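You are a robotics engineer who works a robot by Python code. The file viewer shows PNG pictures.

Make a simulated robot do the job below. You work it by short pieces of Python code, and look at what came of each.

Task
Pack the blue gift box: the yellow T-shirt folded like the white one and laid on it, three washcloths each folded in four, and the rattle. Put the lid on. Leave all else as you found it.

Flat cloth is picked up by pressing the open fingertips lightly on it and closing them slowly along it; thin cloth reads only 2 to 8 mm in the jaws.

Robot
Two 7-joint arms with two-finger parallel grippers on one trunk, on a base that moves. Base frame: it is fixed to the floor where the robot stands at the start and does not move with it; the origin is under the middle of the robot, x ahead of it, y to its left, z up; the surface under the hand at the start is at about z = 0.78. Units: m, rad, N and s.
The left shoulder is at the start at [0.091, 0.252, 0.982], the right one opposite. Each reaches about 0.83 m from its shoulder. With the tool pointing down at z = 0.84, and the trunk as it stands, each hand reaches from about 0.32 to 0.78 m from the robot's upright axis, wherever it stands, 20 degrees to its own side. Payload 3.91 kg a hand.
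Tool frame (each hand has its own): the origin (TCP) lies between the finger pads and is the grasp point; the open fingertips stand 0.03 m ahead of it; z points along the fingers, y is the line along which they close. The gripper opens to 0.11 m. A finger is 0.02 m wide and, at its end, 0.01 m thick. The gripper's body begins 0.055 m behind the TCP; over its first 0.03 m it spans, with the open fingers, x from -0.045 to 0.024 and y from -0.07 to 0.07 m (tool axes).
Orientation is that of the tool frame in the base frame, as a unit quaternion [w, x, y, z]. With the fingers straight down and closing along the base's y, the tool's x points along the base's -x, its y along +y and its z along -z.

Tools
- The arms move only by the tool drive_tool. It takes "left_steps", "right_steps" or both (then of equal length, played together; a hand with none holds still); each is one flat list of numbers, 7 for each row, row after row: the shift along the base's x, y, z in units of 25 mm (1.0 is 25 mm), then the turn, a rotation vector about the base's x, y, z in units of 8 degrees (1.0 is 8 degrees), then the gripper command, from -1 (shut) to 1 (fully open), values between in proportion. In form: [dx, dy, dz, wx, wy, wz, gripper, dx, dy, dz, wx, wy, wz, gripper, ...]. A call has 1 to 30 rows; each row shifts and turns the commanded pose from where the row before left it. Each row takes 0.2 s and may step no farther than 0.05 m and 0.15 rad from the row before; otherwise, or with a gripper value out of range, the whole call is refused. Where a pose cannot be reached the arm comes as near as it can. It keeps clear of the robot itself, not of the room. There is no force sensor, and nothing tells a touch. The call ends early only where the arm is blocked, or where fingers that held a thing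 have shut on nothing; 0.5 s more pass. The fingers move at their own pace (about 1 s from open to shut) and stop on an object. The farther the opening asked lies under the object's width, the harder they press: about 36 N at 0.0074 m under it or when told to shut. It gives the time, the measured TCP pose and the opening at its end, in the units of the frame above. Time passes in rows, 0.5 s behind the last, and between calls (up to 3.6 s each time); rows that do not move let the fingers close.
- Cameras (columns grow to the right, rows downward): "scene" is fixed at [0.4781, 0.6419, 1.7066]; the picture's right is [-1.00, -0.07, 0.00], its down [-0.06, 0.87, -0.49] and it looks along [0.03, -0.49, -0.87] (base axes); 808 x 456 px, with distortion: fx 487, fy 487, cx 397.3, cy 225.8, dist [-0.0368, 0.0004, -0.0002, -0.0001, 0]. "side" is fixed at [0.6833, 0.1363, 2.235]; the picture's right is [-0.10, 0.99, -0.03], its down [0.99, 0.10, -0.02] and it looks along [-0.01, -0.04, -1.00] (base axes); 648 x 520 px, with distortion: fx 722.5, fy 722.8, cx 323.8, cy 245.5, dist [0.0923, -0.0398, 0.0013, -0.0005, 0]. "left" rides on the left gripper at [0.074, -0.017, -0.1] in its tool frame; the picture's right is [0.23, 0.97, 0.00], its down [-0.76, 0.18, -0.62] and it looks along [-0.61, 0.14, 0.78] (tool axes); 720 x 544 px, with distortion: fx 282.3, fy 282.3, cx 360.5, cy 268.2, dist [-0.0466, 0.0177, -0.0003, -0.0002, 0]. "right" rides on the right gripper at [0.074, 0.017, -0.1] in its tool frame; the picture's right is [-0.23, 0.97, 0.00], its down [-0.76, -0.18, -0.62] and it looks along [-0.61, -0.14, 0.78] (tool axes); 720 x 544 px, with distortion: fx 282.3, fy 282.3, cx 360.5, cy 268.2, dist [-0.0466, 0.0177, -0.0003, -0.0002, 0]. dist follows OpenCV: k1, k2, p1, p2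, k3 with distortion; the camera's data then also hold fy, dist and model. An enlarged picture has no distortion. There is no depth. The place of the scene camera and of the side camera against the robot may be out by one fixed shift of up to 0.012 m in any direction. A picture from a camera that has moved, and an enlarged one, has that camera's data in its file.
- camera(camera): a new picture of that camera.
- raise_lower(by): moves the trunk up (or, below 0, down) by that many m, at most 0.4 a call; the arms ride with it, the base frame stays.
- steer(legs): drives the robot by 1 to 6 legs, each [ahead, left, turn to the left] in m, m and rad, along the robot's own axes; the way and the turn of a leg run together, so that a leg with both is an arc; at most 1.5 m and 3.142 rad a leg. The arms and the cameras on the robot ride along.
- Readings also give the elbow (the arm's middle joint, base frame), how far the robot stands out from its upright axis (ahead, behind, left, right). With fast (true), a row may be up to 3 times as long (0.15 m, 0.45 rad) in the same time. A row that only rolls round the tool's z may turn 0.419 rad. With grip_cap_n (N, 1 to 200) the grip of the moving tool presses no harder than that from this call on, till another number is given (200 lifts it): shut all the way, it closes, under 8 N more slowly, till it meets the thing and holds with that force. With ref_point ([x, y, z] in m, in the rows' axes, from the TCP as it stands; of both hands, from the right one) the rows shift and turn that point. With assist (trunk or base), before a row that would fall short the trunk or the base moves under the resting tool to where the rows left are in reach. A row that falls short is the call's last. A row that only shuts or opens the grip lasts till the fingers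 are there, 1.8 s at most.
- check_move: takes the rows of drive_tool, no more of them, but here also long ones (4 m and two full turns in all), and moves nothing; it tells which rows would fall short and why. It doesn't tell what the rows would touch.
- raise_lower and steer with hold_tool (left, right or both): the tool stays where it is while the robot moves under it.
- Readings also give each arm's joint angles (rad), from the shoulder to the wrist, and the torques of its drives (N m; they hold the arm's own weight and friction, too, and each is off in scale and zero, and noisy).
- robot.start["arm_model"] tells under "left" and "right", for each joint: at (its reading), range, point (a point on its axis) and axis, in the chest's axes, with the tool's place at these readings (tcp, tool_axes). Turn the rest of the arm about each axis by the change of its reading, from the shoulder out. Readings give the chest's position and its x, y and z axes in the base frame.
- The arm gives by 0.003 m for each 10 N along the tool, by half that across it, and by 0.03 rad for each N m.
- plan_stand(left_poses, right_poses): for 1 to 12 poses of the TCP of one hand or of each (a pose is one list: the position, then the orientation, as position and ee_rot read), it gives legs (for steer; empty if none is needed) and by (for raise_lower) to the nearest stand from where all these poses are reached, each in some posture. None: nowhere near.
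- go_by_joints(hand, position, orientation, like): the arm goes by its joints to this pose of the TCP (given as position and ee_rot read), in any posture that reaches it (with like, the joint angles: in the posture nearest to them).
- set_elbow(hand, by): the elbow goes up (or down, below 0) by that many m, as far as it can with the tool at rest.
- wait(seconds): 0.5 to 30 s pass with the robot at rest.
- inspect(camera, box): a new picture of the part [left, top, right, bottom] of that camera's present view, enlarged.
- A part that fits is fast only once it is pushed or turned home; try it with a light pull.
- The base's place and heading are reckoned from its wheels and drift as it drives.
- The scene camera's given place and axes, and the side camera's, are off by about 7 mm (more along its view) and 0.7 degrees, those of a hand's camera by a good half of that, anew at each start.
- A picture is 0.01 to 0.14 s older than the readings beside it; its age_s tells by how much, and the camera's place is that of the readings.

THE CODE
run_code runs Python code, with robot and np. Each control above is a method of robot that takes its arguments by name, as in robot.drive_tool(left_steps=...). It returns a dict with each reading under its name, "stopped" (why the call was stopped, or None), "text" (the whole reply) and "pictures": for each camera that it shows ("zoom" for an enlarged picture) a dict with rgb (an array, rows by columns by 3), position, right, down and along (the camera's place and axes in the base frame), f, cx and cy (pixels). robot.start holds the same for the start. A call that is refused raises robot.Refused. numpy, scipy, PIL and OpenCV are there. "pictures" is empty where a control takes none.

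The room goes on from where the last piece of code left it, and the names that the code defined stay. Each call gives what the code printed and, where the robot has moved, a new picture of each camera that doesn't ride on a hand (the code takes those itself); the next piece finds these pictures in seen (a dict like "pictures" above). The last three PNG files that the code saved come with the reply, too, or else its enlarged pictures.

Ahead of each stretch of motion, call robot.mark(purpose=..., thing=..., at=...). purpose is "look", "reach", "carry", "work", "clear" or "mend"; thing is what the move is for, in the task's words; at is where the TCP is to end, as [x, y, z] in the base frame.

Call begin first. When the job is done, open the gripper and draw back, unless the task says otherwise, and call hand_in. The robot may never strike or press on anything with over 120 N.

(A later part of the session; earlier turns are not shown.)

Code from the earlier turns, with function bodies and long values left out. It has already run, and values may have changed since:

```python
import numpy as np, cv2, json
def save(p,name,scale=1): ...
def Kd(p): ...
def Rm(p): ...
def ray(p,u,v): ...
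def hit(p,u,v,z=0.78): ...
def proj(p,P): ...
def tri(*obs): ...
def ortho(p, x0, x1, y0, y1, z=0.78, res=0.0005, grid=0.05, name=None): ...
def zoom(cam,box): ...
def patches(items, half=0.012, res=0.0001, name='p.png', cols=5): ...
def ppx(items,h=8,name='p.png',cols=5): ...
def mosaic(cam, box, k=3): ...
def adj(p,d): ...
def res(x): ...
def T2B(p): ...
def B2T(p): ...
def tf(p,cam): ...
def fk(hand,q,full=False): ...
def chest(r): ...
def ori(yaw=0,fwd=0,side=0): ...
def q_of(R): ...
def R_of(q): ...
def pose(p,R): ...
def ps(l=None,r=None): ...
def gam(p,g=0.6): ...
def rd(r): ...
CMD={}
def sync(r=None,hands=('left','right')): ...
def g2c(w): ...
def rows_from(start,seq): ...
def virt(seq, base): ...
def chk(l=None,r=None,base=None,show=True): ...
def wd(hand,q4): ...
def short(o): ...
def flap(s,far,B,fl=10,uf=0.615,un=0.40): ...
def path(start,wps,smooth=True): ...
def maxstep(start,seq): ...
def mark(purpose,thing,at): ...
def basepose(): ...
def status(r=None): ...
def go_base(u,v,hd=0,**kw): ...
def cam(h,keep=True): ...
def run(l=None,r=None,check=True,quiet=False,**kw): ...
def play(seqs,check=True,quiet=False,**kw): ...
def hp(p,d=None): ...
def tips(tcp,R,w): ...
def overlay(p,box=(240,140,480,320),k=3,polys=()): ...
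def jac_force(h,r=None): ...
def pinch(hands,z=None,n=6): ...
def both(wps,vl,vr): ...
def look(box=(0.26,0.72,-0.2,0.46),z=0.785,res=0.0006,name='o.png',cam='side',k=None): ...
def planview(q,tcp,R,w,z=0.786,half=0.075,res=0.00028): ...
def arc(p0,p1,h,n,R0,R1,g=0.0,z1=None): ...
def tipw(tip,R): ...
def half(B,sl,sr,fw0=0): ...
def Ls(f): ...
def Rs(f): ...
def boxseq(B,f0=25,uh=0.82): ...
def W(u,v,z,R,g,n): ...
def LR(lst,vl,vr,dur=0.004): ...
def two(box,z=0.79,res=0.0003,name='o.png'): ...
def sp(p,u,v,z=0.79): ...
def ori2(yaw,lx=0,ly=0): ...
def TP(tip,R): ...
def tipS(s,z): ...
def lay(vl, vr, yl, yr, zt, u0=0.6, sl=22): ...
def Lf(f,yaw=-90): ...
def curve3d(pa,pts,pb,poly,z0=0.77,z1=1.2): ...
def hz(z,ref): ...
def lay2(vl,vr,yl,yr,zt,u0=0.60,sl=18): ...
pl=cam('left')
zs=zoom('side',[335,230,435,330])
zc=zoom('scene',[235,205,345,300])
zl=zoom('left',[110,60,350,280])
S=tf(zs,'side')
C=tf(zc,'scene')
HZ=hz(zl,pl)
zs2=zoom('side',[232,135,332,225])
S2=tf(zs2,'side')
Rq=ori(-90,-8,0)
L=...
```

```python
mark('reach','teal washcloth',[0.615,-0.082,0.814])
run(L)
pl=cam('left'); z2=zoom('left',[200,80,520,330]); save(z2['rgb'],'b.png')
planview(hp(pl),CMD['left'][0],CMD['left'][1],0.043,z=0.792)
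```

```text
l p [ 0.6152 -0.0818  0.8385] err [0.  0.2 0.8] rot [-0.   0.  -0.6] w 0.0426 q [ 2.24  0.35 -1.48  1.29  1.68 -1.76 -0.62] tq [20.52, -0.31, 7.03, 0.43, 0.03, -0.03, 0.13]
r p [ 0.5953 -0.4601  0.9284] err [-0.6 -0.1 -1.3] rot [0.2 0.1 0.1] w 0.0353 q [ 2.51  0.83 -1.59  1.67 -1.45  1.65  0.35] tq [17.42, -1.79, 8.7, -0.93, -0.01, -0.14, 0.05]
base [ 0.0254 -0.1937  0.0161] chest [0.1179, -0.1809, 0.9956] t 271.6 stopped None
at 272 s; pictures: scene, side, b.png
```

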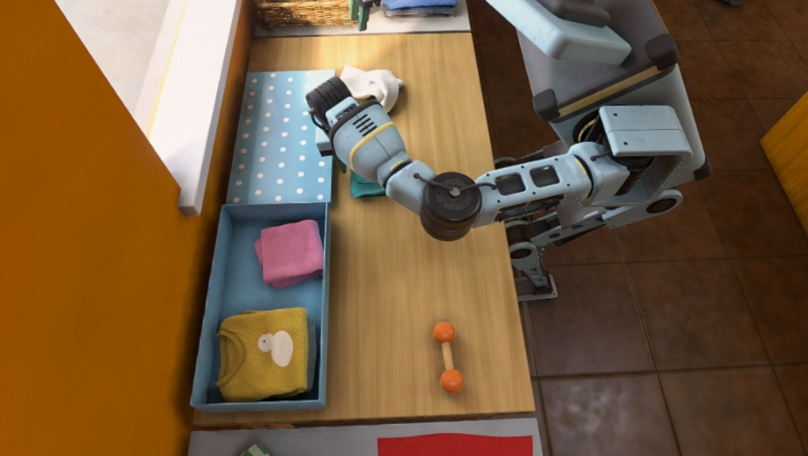

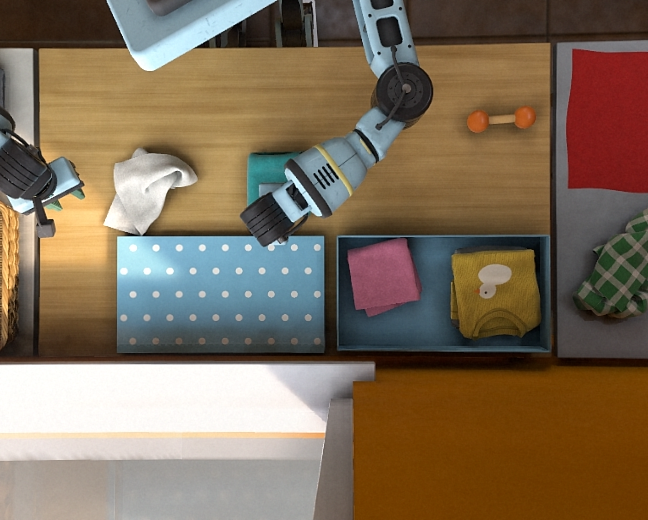

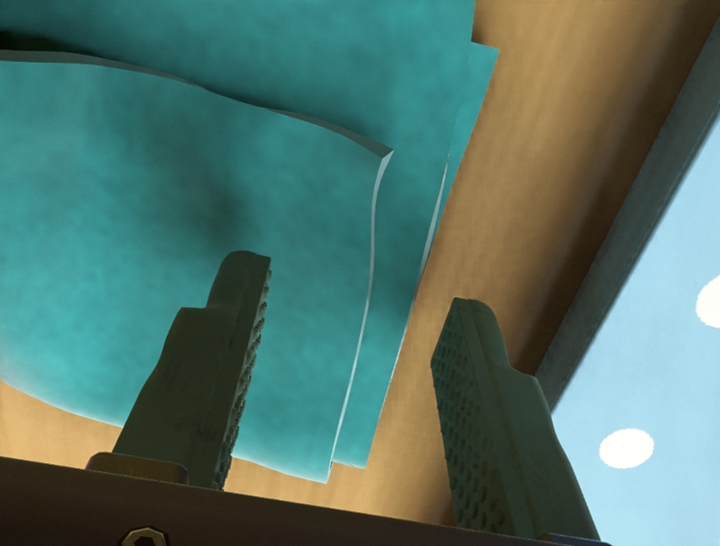

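```python
save(np.hstack([planview(hp(pl),tipw([0.611,-0.082,0.787],Rq),Rq,0.043,z=zz) for zz in (0.789,0.797)]),'a.png')
```

```text
at 272 s; pictures: a.png
```

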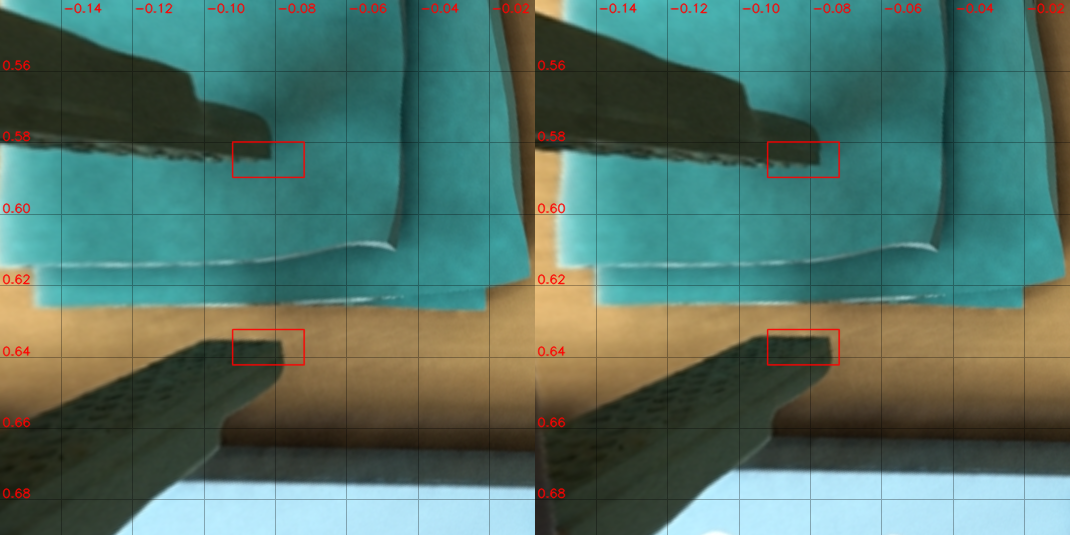

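```python
Rq=ori(-90,-9,0)
run([W(0.607,-0.083,0.796,Rq,0.043,2),W(0.607,-0.083,0.785,Rq,0.043,2)])
pinch(['left'],n=7)
z2=zoom('left',[200,80,520,330]); save(z2['rgb'],'b.png')
zc=zoom('scene',[320,125,425,205]); save(zc['rgb'],'c.png')
```

```text
l p [ 0.6117 -0.0829  0.8198] err [-0.   0.1  5.2] rot [ 0.  -0.3 -0.5] w 0.0426 q [ 2.22  0.36 -1.51  1.3   1.69 -1.72 -0.62] tq [16.41, -0.95, 4.8, 0.18, 0.07, 0.1, 0.05]
r p [ 0.5948 -0.4603  0.9287] err [-1.  -0.3 -1. ] rot [0.2 0.1 0.1] w 0.0353 q [ 2.51  0.83 -1.59  1.67 -1.45  1.66  0.35] tq [16.58, -2.56, 8.39, -0.99, 0.0, -0.19, 0.08]
base [ 0.0254 -0.1937  0.0161] chest [0.1179, -0.1813, 0.9948] t 272.7 stopped None
l p [ 0.6116 -0.0831  0.8238] err [-0.1 -0.1  9.2] rot [ 0.  -0.1 -0.3] w 0.0087 q [ 2.22  0.36 -1.51  1.3   1.69 -1.73 -0.62] tq [13.49, -0.47, 2.77, 0.32, -0.38, 0.92, 0.1]
r p [ 0.5942 -0.4601  0.9291] err [-1.7 -0.1 -0.6] rot [ 0.3 -0.   0.2] w 0.0353 q [ 2.51  0.83 -1.59  1.67 -1.45  1.66  0.35] tq [17.37, -2.3, 8.67, -0.95, 0.0, -0.12, 0.09]
base [ 0.0254 -0.1937  0.0161] chest [0.1171, -0.1813, 0.9947] t 275.8 stopped None
at 276 s; pictures: scene, side, b.png, c.png
```

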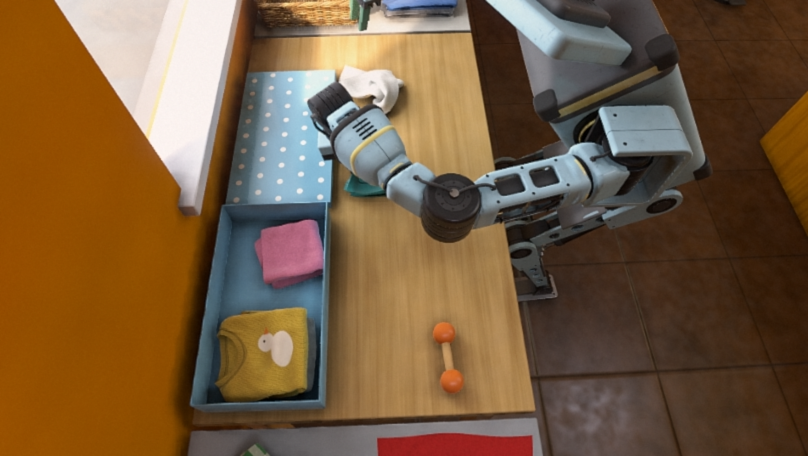

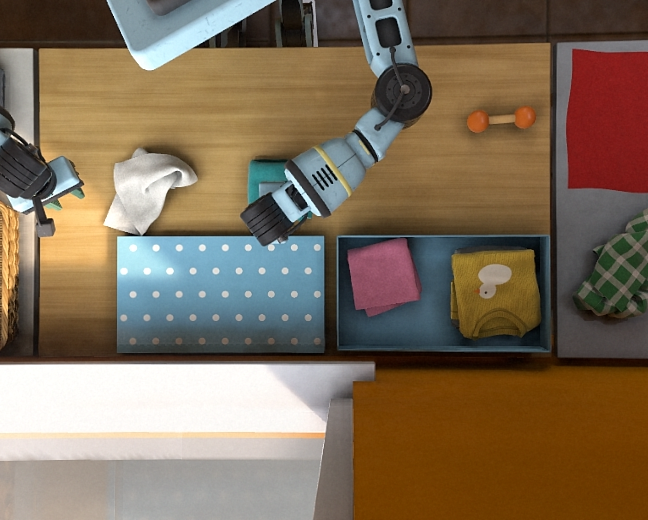

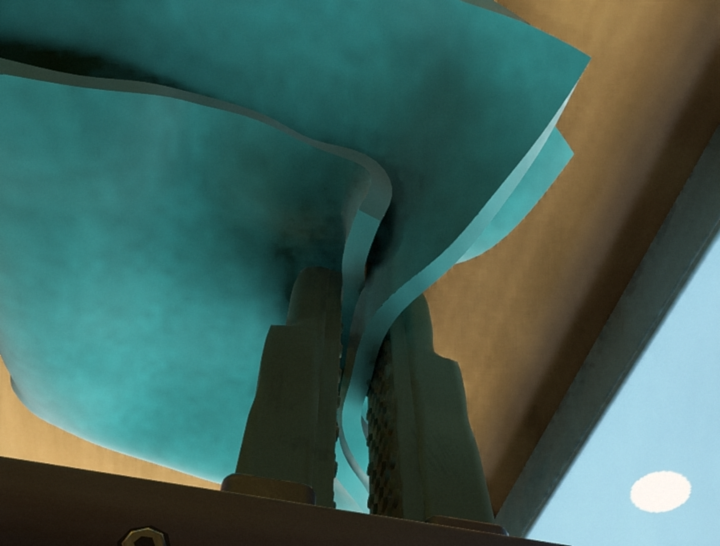

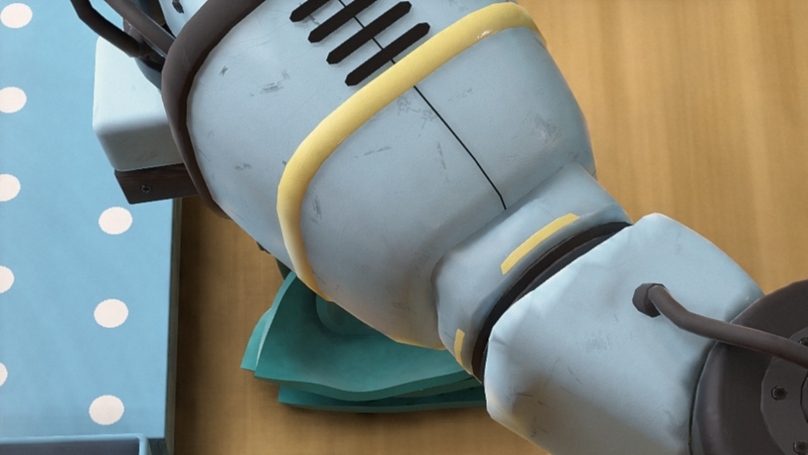

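```python
mark('carry','teal washcloth',[0.785,0.165,0.84])
run([W(0.606,-0.083,0.803,ori(-90,-7,0),0,2),W(0.598,-0.083,0.84,ori(-88,0,0),0,3)])
pl=cam('left'); z2=zoom('left',[200,40,560,330]); save(z2['rgb'],'b.png')
zc=zoom('scene',[320,125,425,205]); save(zc['rgb'],'c.png')
pr=cam('right'); save(pr['rgb'],'a.png')
```

```text
l p [ 0.5985 -0.082   0.8716] err [0.5 1.  1.6] rot [-0.1 -0.1 -0.1] w 0.0081 q [ 2.31  0.43 -1.48  1.5   1.66 -1.7  -0.46] tq [20.08, -0.03, 7.9, -0.1, -0.11, 0.25, 0.19]
r p [ 0.5952 -0.4604  0.9283] err [-0.6 -0.4 -1.4] rot [0.2 0.1 0.1] w 0.0353 q [ 2.51  0.83 -1.59  1.67 -1.45  1.65  0.35] tq [17.76, -2.17, 8.56, -0.94, 0.01, -0.15, 0.04]
base [ 0.0254 -0.1937  0.0161] chest [0.1184, -0.181, 0.9955] t 277.3 stopped None
at 277 s; pictures: scene, side, b.png, c.png, a.png
```

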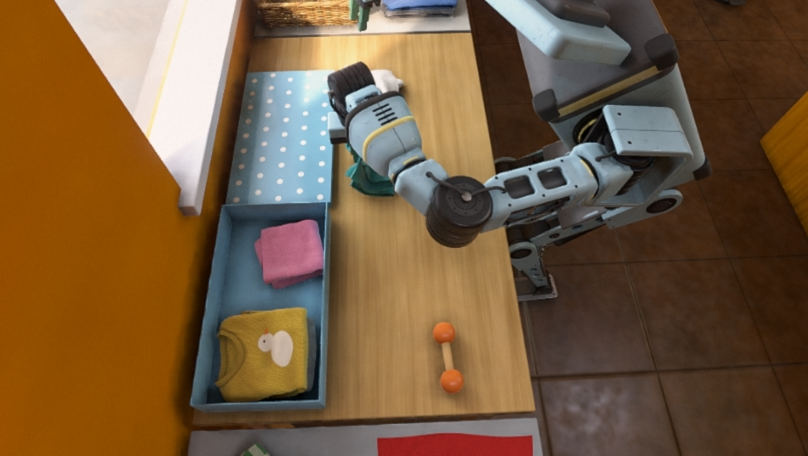

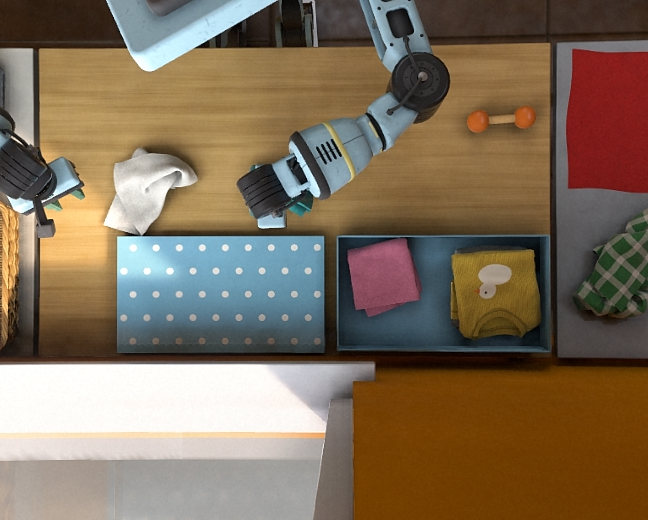

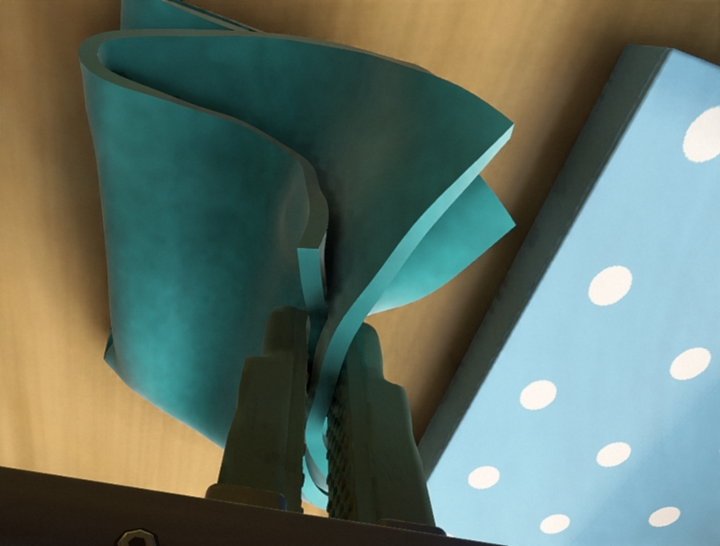

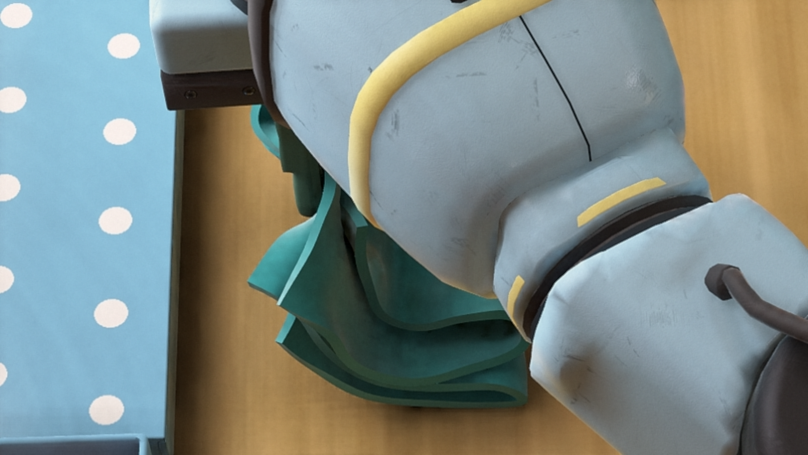

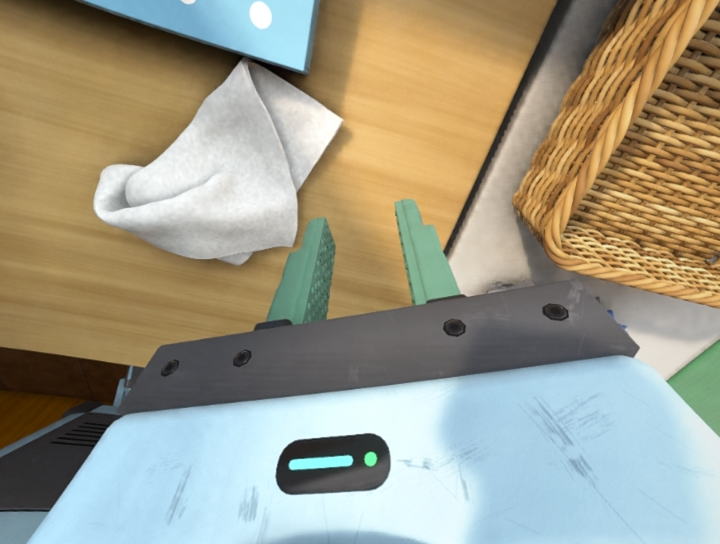

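```python
L=[W(0.585,-0.078,0.90,ori(-80,5,0),0,3),W(0.61,-0.045,0.962,ori(-52,12,0),0,4),W(0.70,0.03,0.975,ori(-20,18,0),0,5),W(0.775,0.10,0.955,ori(0,22,0),0,5)]
run(L)
pl=cam('left'); save(pl['rgb'],'b.png')
zc=zoom('scene',[200,130,380,310]); save(zc['rgb'],'c.png')
zs=zoom('side',[325,215,455,360]); save(zs['rgb'],'a.png')
```

```text
l p [0.7644 0.1007 0.9838] err [0.7 0.7 1. ] rot [ 0.3 -0.1 -0.4] w 0.0078 q [ 2.47  0.48 -1.47  0.87  1.46 -1.53  0.38] tq [21.37, -1.04, 5.8, 0.25, -0.07, 0.52, 0.29]
r p [ 0.595  -0.4604  0.9281] err [-0.8 -0.4 -1.6] rot [0.2 0.1 0.1] w 0.0353 q [ 2.51  0.83 -1.59  1.67 -1.45  1.65  0.35] tq [18.17, -2.57, 9.1, -1.12, 0.06, -0.06, 0.01]
base [ 0.0254 -0.1937  0.0161] chest [0.1183, -0.1809, 0.9952] t 281.3 stopped None
at 282 s; pictures: scene, side, b.png, c.png, a.png
```

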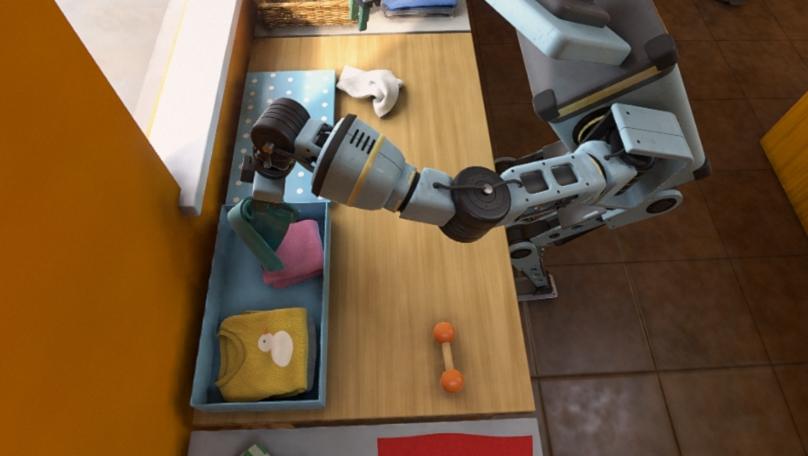

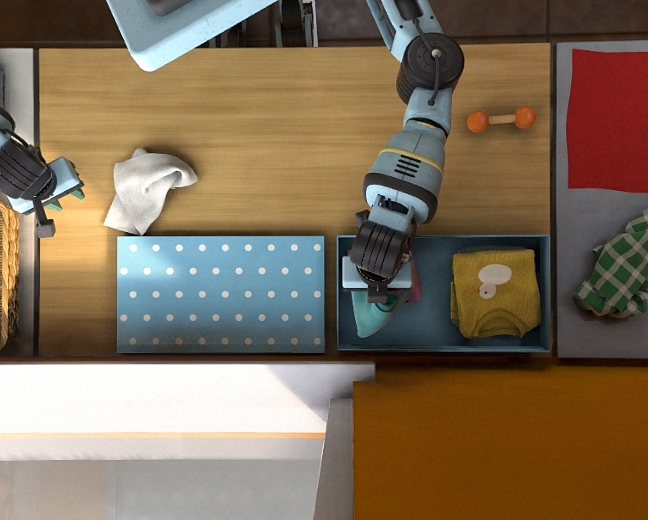

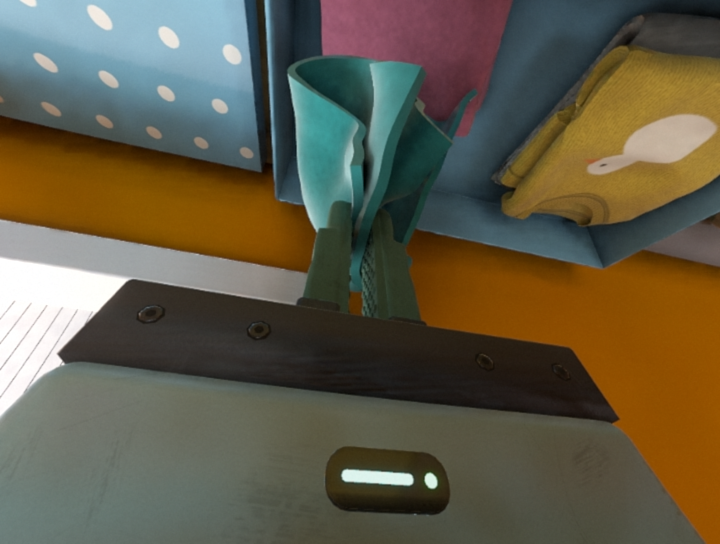

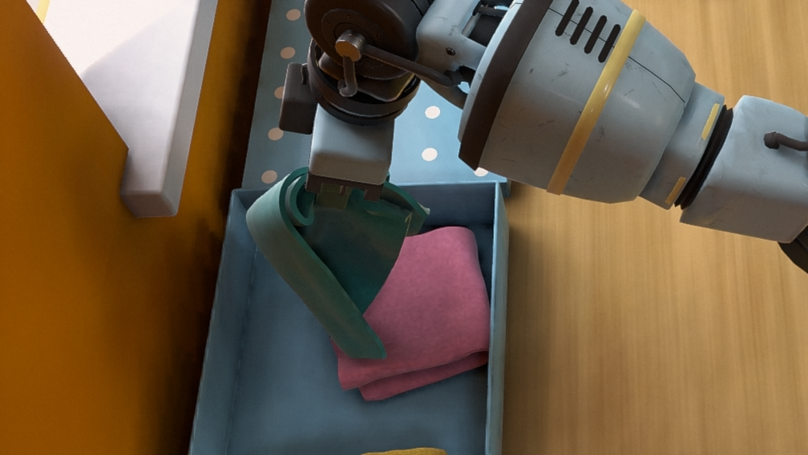

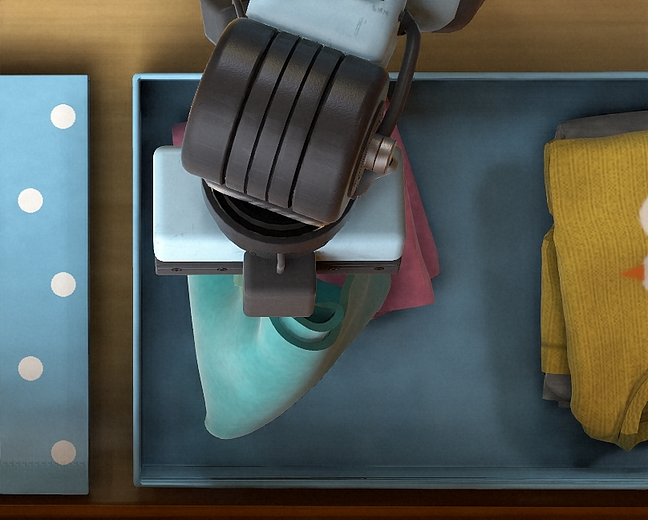

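```python
zl=zoom('left',[240,30,520,290]); save(gam(zl['rgb'],0.7) if 'gam' in globals() else zl['rgb'],'b.png')
zc=zoom('scene',[215,185,325,285]); save(gam(zc['rgb'],0.6),'c.png')
zs=zoom('side',[340,270,425,350]); save(gam(zs['rgb'],0.8),'a.png')
```

```text
Traceback (most recent call last):
  File "code122", line 1, in <module>
    zl=zoom('left',[240,30,520,290]); save(gam(zl['rgb'],0.7) if 'gam' in globals() else zl['rgb'],'b.png')
                                           ~~~^^^^^^^^^^^^^^^
  File "code9", line 2, in gam
    def gam(p,g=0.6): return (255*(p['rgb']/255.)**g).astype(np.uint8)
                                   ~^^^^^^^
IndexError: only integers, slices (`:`), ellipsis (`...`), numpy.newaxis (`None`) and integer or boolean arrays are valid indices
at 286 s; pictures: 624_zoom.png
```

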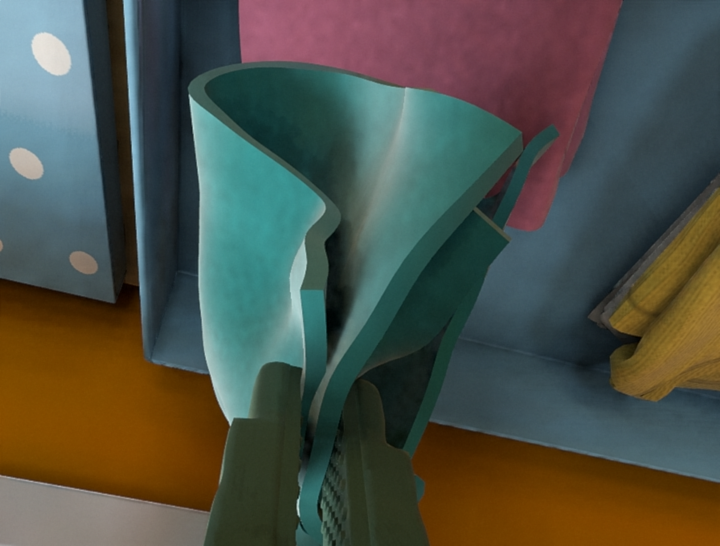

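```python
pl=cam('left')
zc=zoom('scene',[215,185,325,285]); save(gam(zc,0.55),'c.png')
zs=zoom('side',[340,270,425,350]); save(gam(zs,0.8),'a.png')
zl=zoom('left',[240,30,520,290]); save(gam(zl,0.6),'b.png')
```

```text
at 291 s; pictures: c.png, a.png, b.png
```

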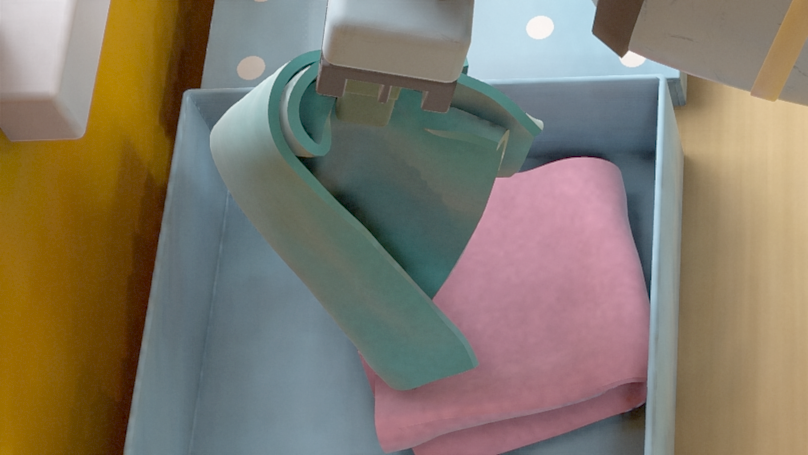

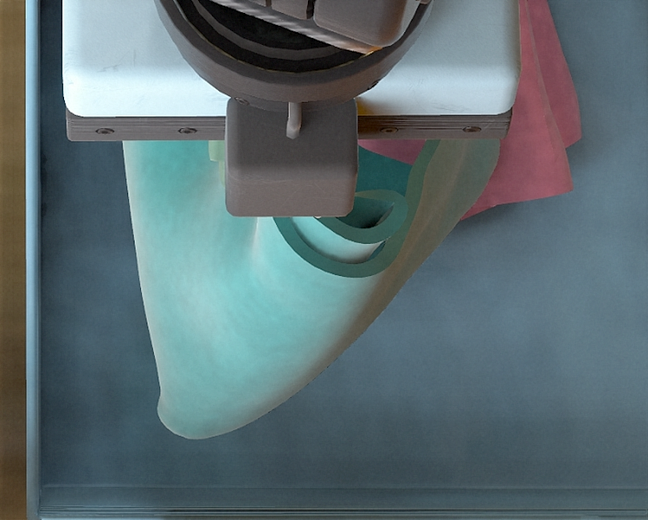

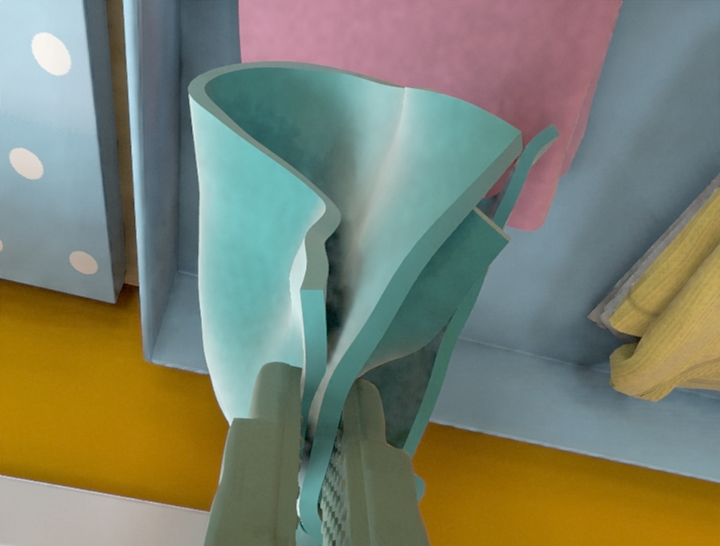

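```python
S=tf(zs,'side'); C=tf(zc,'scene'); HZ=hz(zl,pl)
print('flap corner',tri((C,477,368),(HZ,553,127)))
print('centre corner',tri((C,213,140),(S,185,432)))
print('crease top outer',tri((C,275,95),(S,335,272)))
print('L3 corner',tri((C,497,177),(HZ,508,240)))
print('L2 corner',tri((C,505,130),(HZ,521,135)))
print('tube end',tri((C,542,124),(HZ,195,85)))
print('L1 corner',tri((C,466,66),(HZ,315,290)))
for px in [(400,388),(435,297),(300,290),(380,250)]:
    print(px,[np.round(hit(C,*px,z=z),3) for z in (0.84,0.86,0.88,0.90,0.92)])
for px in [(495,150),(470,215),(400,295),(300,395)]:
    print('S',px,[np.round(hit(S,*px,z=z),3) for z in (0.86,0.90)])
```

```text
flap corner (array([0.7515, 0.1701, 0.8307]), [0.001825956059091743, 0.0018259560590918932])
centre corner (array([0.8605, 0.0788, 0.8784]), [0.0012253627620534854, 0.0012253627620533434])
crease top outer (array([0.8051, 0.117 , 0.9714]), [0.0007564064272457935, 0.0007564064272454999])
L3 corner (array([0.7273, 0.1335, 0.9347]), [0.0040928423552272514, 0.004092842355227524])
L2 corner (array([0.714 , 0.1213, 0.9429]), [0.005877635492514276, 0.005877635492514327])
tube end (array([0.7322, 0.0636, 0.8769]), [0.015654180617183266, 0.015654180617182975])
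L1 corner (array([0.7364, 0.0941, 0.9557]), [0.0021062912265954925, 0.002106291226595708])
(400, 388) [array([0.78 , 0.183, 0.84 ]), array([0.774, 0.193, 0.86 ]), array([0.769, 0.202, 0.88 ]), array([0.763, 0.211, 0.9  ]), array([0.758, 0.221, 0.92 ])]
(435, 297) [array([0.768, 0.14 , 0.84 ]), array([0.763, 0.151, 0.86 ]), array([0.758, 0.161, 0.88 ]), array([0.753, 0.171, 0.9  ]), array([0.748, 0.182, 0.92 ])]
(300, 290) [array([0.828, 0.134, 0.84 ]), array([0.821, 0.145, 0.86 ]), array([0.815, 0.155, 0.88 ]), array([0.808, 0.166, 0.9  ]), array([0.802, 0.176, 0.92 ])]
(380, 250) [array([0.795, 0.116, 0.84 ]), array([0.789, 0.127, 0.86 ]), array([0.783, 0.138, 0.88 ]), array([0.777, 0.149, 0.9  ]), array([0.772, 0.159, 0.92 ])]
S (495, 150) [array([0.779, 0.169, 0.86 ]), array([0.777, 0.166, 0.9  ])]
S (470, 215) [array([0.798, 0.161, 0.86 ]), array([0.795, 0.159, 0.9  ])]
S (400, 295) [array([0.822, 0.141, 0.86 ]), array([0.818, 0.139, 0.9  ])]
S (300, 395) [array([0.851, 0.112, 0.86 ]), array([0.846, 0.111, 0.9  ])]
at 291 s; pictures: none, as the robot has not moved
```

```python
def handpts(p,R,w,hand='left'):
    pts=[]
    g=lambda a,b,n:np.linspace(a,b,n)
    for x in g(-0.045,0.024,6):
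        for y in g(-0.07,0.07,15):
            for z in (-0.055,-0.085,-0.11): pts.append((x,y,z))
    for s in (-1,1):
        for z in g(-0.055,0.03,12):
            t=0.01 if z>0.012 else (0.017 if z>-0.02 else 0.024)
            for x in (-0.012,0.012):
                for y in (w/2,w/2+t): pts.append((x,s*y,z))
    c=np.array([0.080,-0.017 if hand=='left' else 0.017,-0.108])
    for d in np.array(np.meshgrid([-1,0,1],[-1,0,1],[-1,0,1])).T.reshape(-1,3): pts.append(c+0.024*d)
    return np.array(pts)@np.array(R).T+p
def dbox(P,lo,hi):
    d=np.maximum(np.maximum(np.array(lo)-P,P-np.array(hi)),0); return np.linalg.norm(d,axis=1).min()
OBST={'near':([0.668,0.033,0.78],[0.673,0.432,0.847]),'far':([0.886,0.033,0.78],[0.891,0.432,0.847]),'right':([0.668,0.032,0.78],[0.891,0.037,0.847]),'left':([0.668,0.428,0.78],[0.891,0.433,0.847]),'sill':([0.896,-1,0.925],[1.1,0.105,0.965]),'wall':([0.918,-1,0.7],[1.1,1,2])}
def clear(rows,hand='left',obst=None):
    o={}
    for k,(lo,hi) in (obst or OBST).items():
        ds=[dbox(handpts(p,R,w,hand),lo,hi) for p,R,w in rows]; o[k]=(round(min(ds),3),int(np.argmin(ds)))
    return o
L1=[W(0.765,0.16,0.955,ori(0,58,0),0,7)]
L2=[W(0.775,0.182,0.91,ori(0,58,0),0,3),W(0.768,0.168,0.878,ori(-25,50,0),0,4),W(0.752,0.143,0.845,ori(-58,38,0),0,5),W(0.738,0.122,0.815,ori(-88,28,0),0,5)]
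print(short(chk(L1+L2,None,show=False)))
rows=path(CMD['left'],L1+L2); print(clear(rows)); print(maxstep(CMD['left'],rows))
```

```text
OK
{'near': (np.float64(0.018), 23), 'far': (np.float64(0.116), 14), 'right': (np.float64(0.044), 21), 'left': (np.float64(0.195), 10), 'sill': (np.float64(0.115), 0), 'wall': (np.float64(0.137), 9)}
(np.float64(0.021257840351640647), 0.12237206298732056)
at 291 s; pictures: scene, side
```

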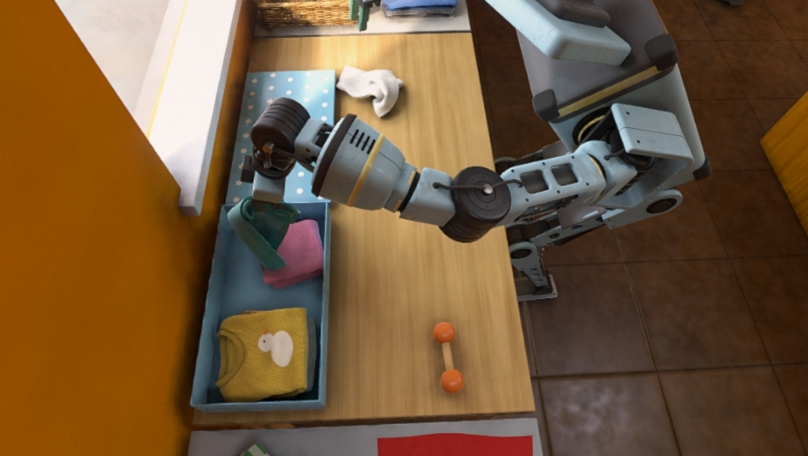

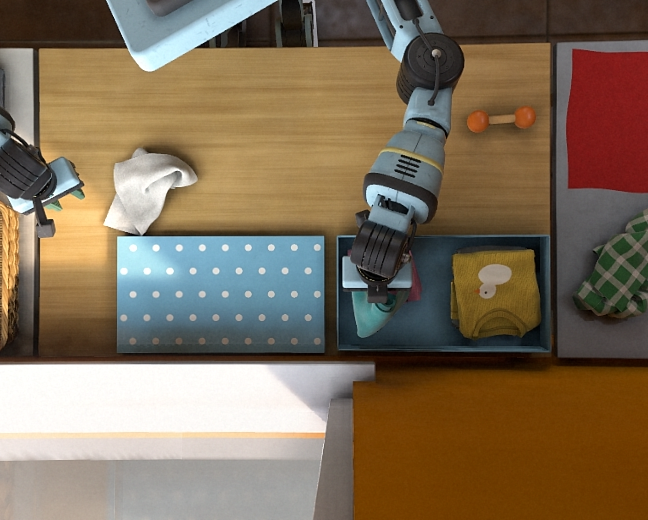

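```python
mark('carry','teal washcloth',[0.725,0.122,0.84])
run(L1)
pl=cam('left')
zc=zoom('scene',[200,190,330,320]); save(gam(zc,0.55),'c.png')
zs=zoom('side',[340,250,460,360]); save(gam(zs,0.8),'a.png')
zl=zoom('left',[220,0,540,290]); save(gam(zl,0.6),'b.png')
```

```text
l p [0.7401 0.1598 0.9719] err [ 0.5 -0.2  1. ] rot [ 0.  -0.   0.1] w 0.0078 q [ 2.3   0.98 -1.43  1.63  0.97 -1.    0.79] tq [17.01, -0.5, 8.59, -0.03, -0.5, 0.62, 0.18]
r p [ 0.595  -0.4605  0.9285] err [-0.8 -0.5 -1.2] rot [0.2 0.1 0.1] w 0.0353 q [ 2.51  0.83 -1.59  1.67 -1.45  1.65  0.35] tq [17.31, -2.09, 8.7, -0.83, 0.0, -0.15, 0.07]
base [ 0.0254 -0.1937 -0.0985] chest [0.1183, -0.181, 0.9952] t 292.9 stopped None
at 294 s; pictures: scene, side, c.png, a.png, b.png
```

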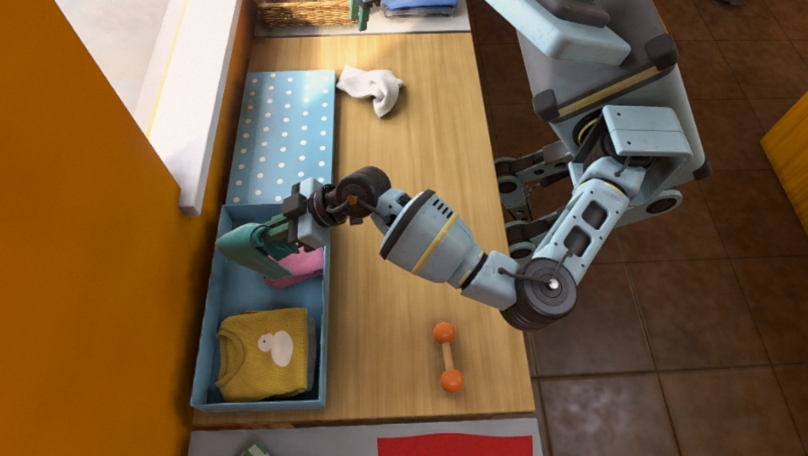

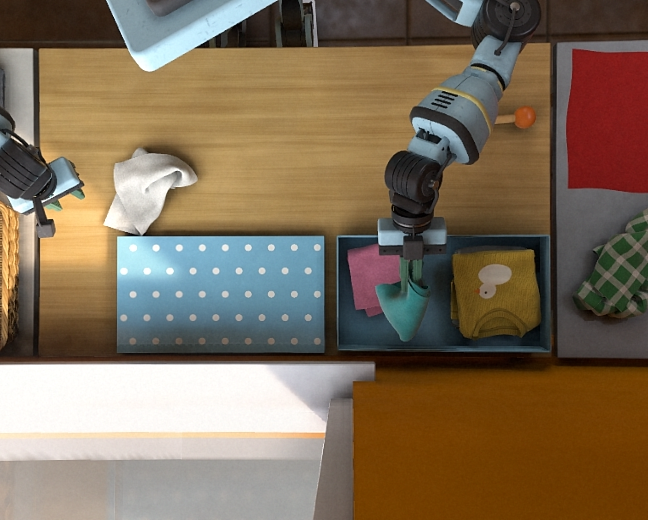

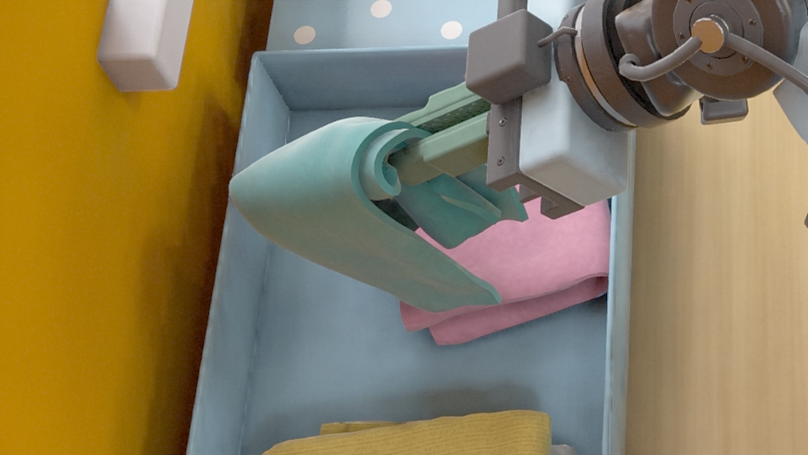

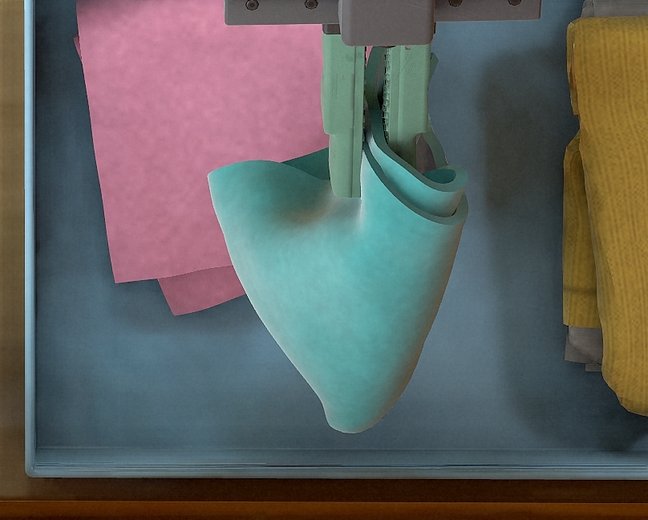

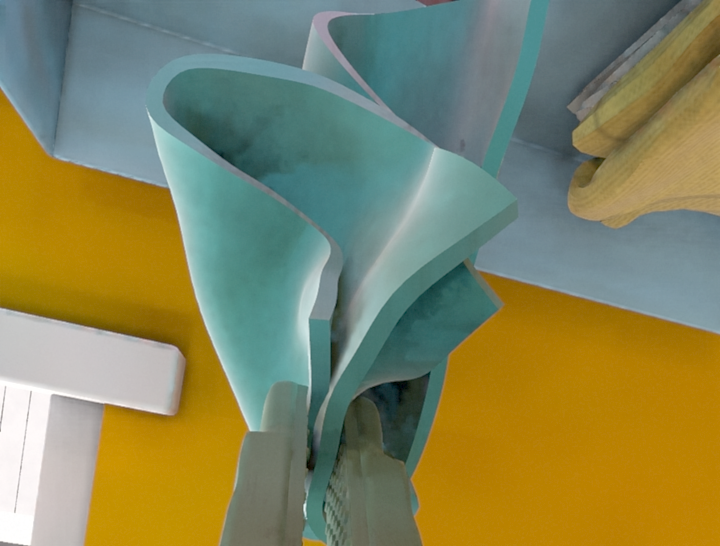

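```python
S=tf(zs,'side'); C=tf(zc,'scene'); HZ=hz(zl,pl); H=hp(pl)
save(gam(pl,0.6),'a.png')
print('P0',tri((C,229,190),(S,348,432)))
print('crease top',tri((C,355,160),(S,455,222)))
print('T1',tri((S,209,176),(HZ,147,100)))
print('L2 corner',tri((C,498,212),(HZ,517,210)))
print('L3 corner',tri((C,448,247),(HZ,500,308)))
for px in [(500,298),(430,310),(527,220)]:
    print(px,[np.round(hit(C,*px,z=z),3) for z in (0.84,0.86,0.88,0.90,0.92)])
for px in [(320,15),(545,0)]:
    print('H',px,[np.round(hit(HZ,*px,z=z),3) for z in (0.84,0.86,0.88,0.90)])
```

```text
P0 (array([0.8655, 0.1582, 0.9082]), [0.0009753228295341271, 0.0009753228295339467])
crease top (array([0.7769, 0.1897, 0.9908]), [0.0019545501341749474, 0.001954550134174763])
T1 (array([0.7665, 0.1031, 0.884 ]), [0.0024181608027306505, 0.002418160802730659])
L2 corner (array([0.7201, 0.1826, 0.9122]), [0.0035068292872812517, 0.0035068292872812686])
L3 corner (array([0.7465, 0.1995, 0.918 ]), [0.002001669154719379, 0.0020016691547195334])
(500, 298) [array([0.734, 0.196, 0.84 ]), array([0.729, 0.205, 0.86 ]), array([0.725, 0.214, 0.88 ]), array([0.721, 0.223, 0.9  ]), array([0.716, 0.232, 0.92 ])]
(430, 310) [array([0.772, 0.201, 0.84 ]), array([0.767, 0.21 , 0.86 ]), array([0.761, 0.219, 0.88 ]), array([0.756, 0.228, 0.9  ]), array([0.751, 0.237, 0.92 ])]
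(527, 220) [array([0.722, 0.148, 0.84 ]), array([0.718, 0.158, 0.86 ]), array([0.714, 0.168, 0.88 ]), array([0.709, 0.178, 0.9  ]), array([0.705, 0.189, 0.92 ])]
H (320, 15) [array([0.782, 0.14 , 0.84 ]), array([0.755, 0.14 , 0.86 ]), array([0.729, 0.141, 0.88 ]), array([0.702, 0.142, 0.9  ])]
H (545, 0) [array([0.756, 0.195, 0.84 ]), array([0.733, 0.187, 0.86 ]), array([0.711, 0.179, 0.88 ]), array([0.689, 0.171, 0.9  ])]
at 294 s; pictures: a.png
```

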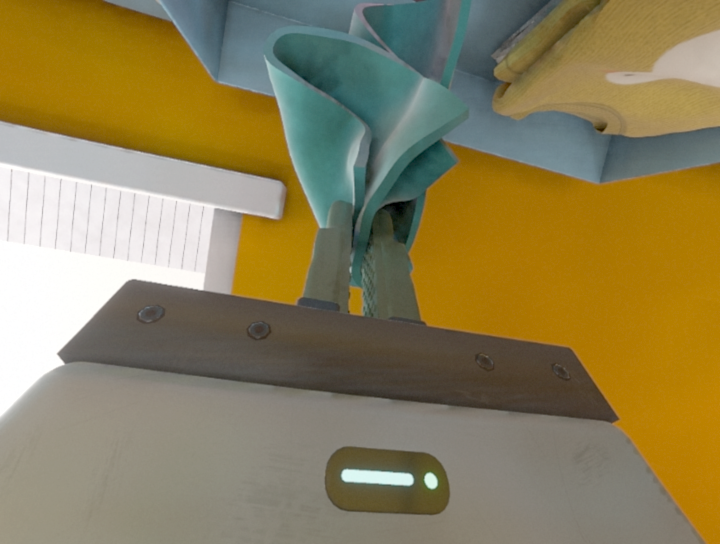

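```python
L=[W(0.778,0.155,0.95,ori(-45,58,0),0,6),W(0.79,0.135,0.935,ori(-88,55,0),0,6)]
rows=path(CMD['left'],L); print(clear(rows))
run(L)
pl=cam('left')
zc=zoom('scene',[200,180,330,310]); save(gam(zc,0.55),'c.png')
zs=zoom('side',[330,250,450,360]); save(gam(zs,0.8),'a.png')
save(gam(pl,0.6),'b.png')
```

```text
{'near': (np.float64(0.079), 11), 'far': (np.float64(0.129), 11), 'right': (np.float64(0.095), 11), 'left': (np.float64(0.22), 6), 'sill': (np.float64(0.102), 11), 'wall': (np.float64(0.122), 11)}
l p [0.7661 0.1355 0.9539] err [0.6 0.5 1.7] rot [ 0.5 -0.1  0. ] w 0.0078 q [ 2.47  0.87 -1.72  1.51  1.05 -0.9  -0.68] tq [18.83, -2.62, 8.19, -0.67, -0.69, 0.61, -0.05]
r p [ 0.595  -0.4603  0.9285] err [-0.8 -0.3 -1.2] rot [0.2 0.1 0.2] w 0.0353 q [ 2.51  0.83 -1.59  1.67 -1.45  1.66  0.35] tq [16.95, -2.2, 8.5, -0.8, 0.03, -0.2, 0.11]
base [ 0.0254 -0.1937  0.0161] chest [0.1183, -0.1809, 0.9951] t 296.8 stopped None
at 297 s; pictures: scene, side, c.png, a.png, b.png
```

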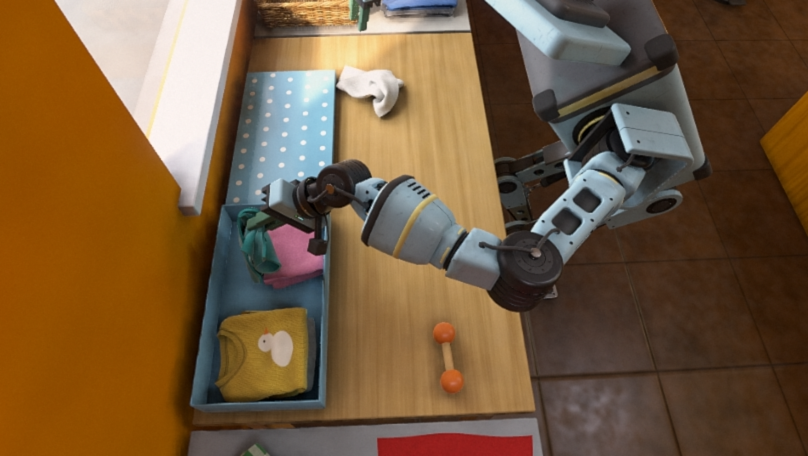

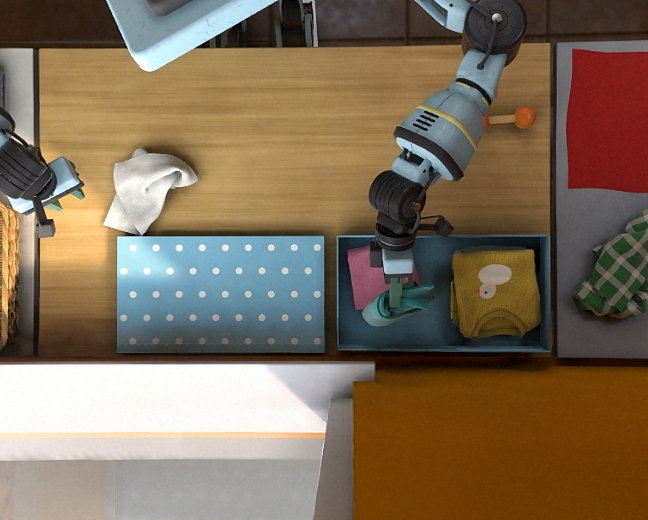

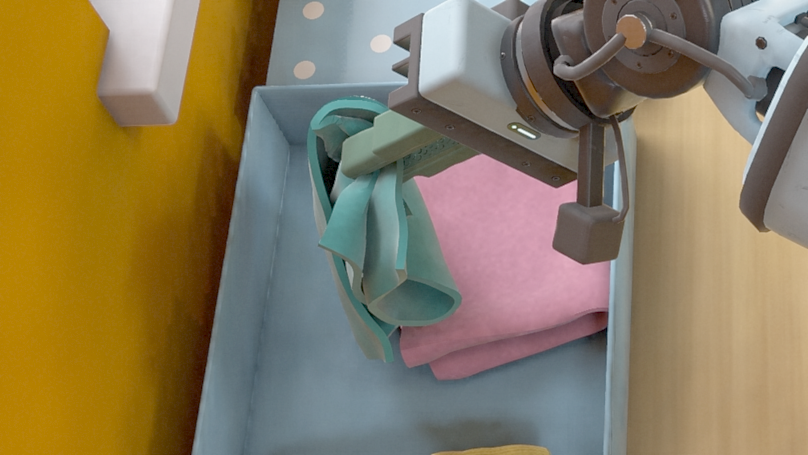

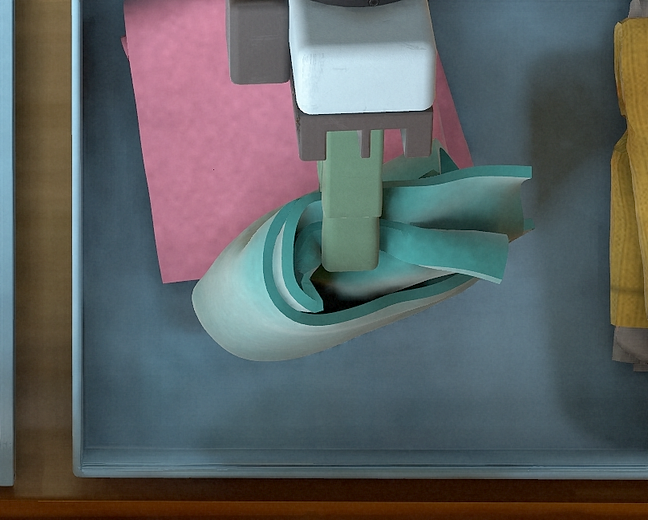

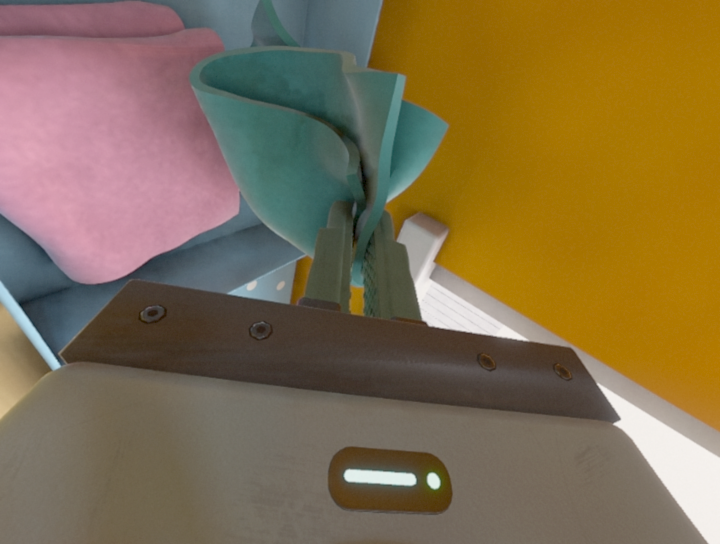

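```python
L=[W(0.832,0.147,0.925,ori(-88,52,0),0,3),W(0.850,0.150,0.895,ori(-88,50,0),0,3),W(0.836,0.146,0.868,ori(-88,45,0),0,3),W(0.79,0.135,0.846,ori(-89,35,0),0,4),W(0.748,0.125,0.831,ori(-90,23,0),0,4),W(0.724,0.120,0.824,ori(-90,15,0),0,3)]
rows=path(CMD['left'],L); print(clear(rows))
run(L)
pl=cam('left')
zc=zoom('scene',[200,180,330,310]); save(gam(zc,0.55),'c.png')
zs=zoom('side',[330,230,460,360]); save(gam(zs,0.8),'a.png')
save(gam(pl,0.6),'b.png')
```

```text
{'near': (np.float64(0.027), 19), 'far': (np.float64(0.051), 8), 'right': (np.float64(0.057), 14), 'left': (np.float64(0.193), 8), 'sill': (np.float64(0.055), 4), 'wall': (np.float64(0.061), 5)}
l p [0.7172 0.1205 0.8543] err [1.  0.5 1.3] rot [-0.1 -0.3 -0.5] w 0.0078 q [ 2.41  0.69 -1.76  1.23  1.61 -1.34 -1.04] tq [19.26, -1.07, 6.98, -0.85, 0.1, 0.05, 0.08]
r p [ 0.595  -0.4603  0.9285] err [-0.8 -0.3 -1.2] rot [0.2 0.1 0.1] w 0.0353 q [ 2.51  0.83 -1.59  1.67 -1.45  1.65  0.35] tq [17.17, -2.39, 8.49, -0.58, 0.02, -0.16, 0.1]
base [ 0.0253 -0.1937  0.0161] chest [0.1182, -0.1809, 0.9954] t 302.0 stopped None
at 303 s; pictures: scene, side, c.png, a.png, b.png
```

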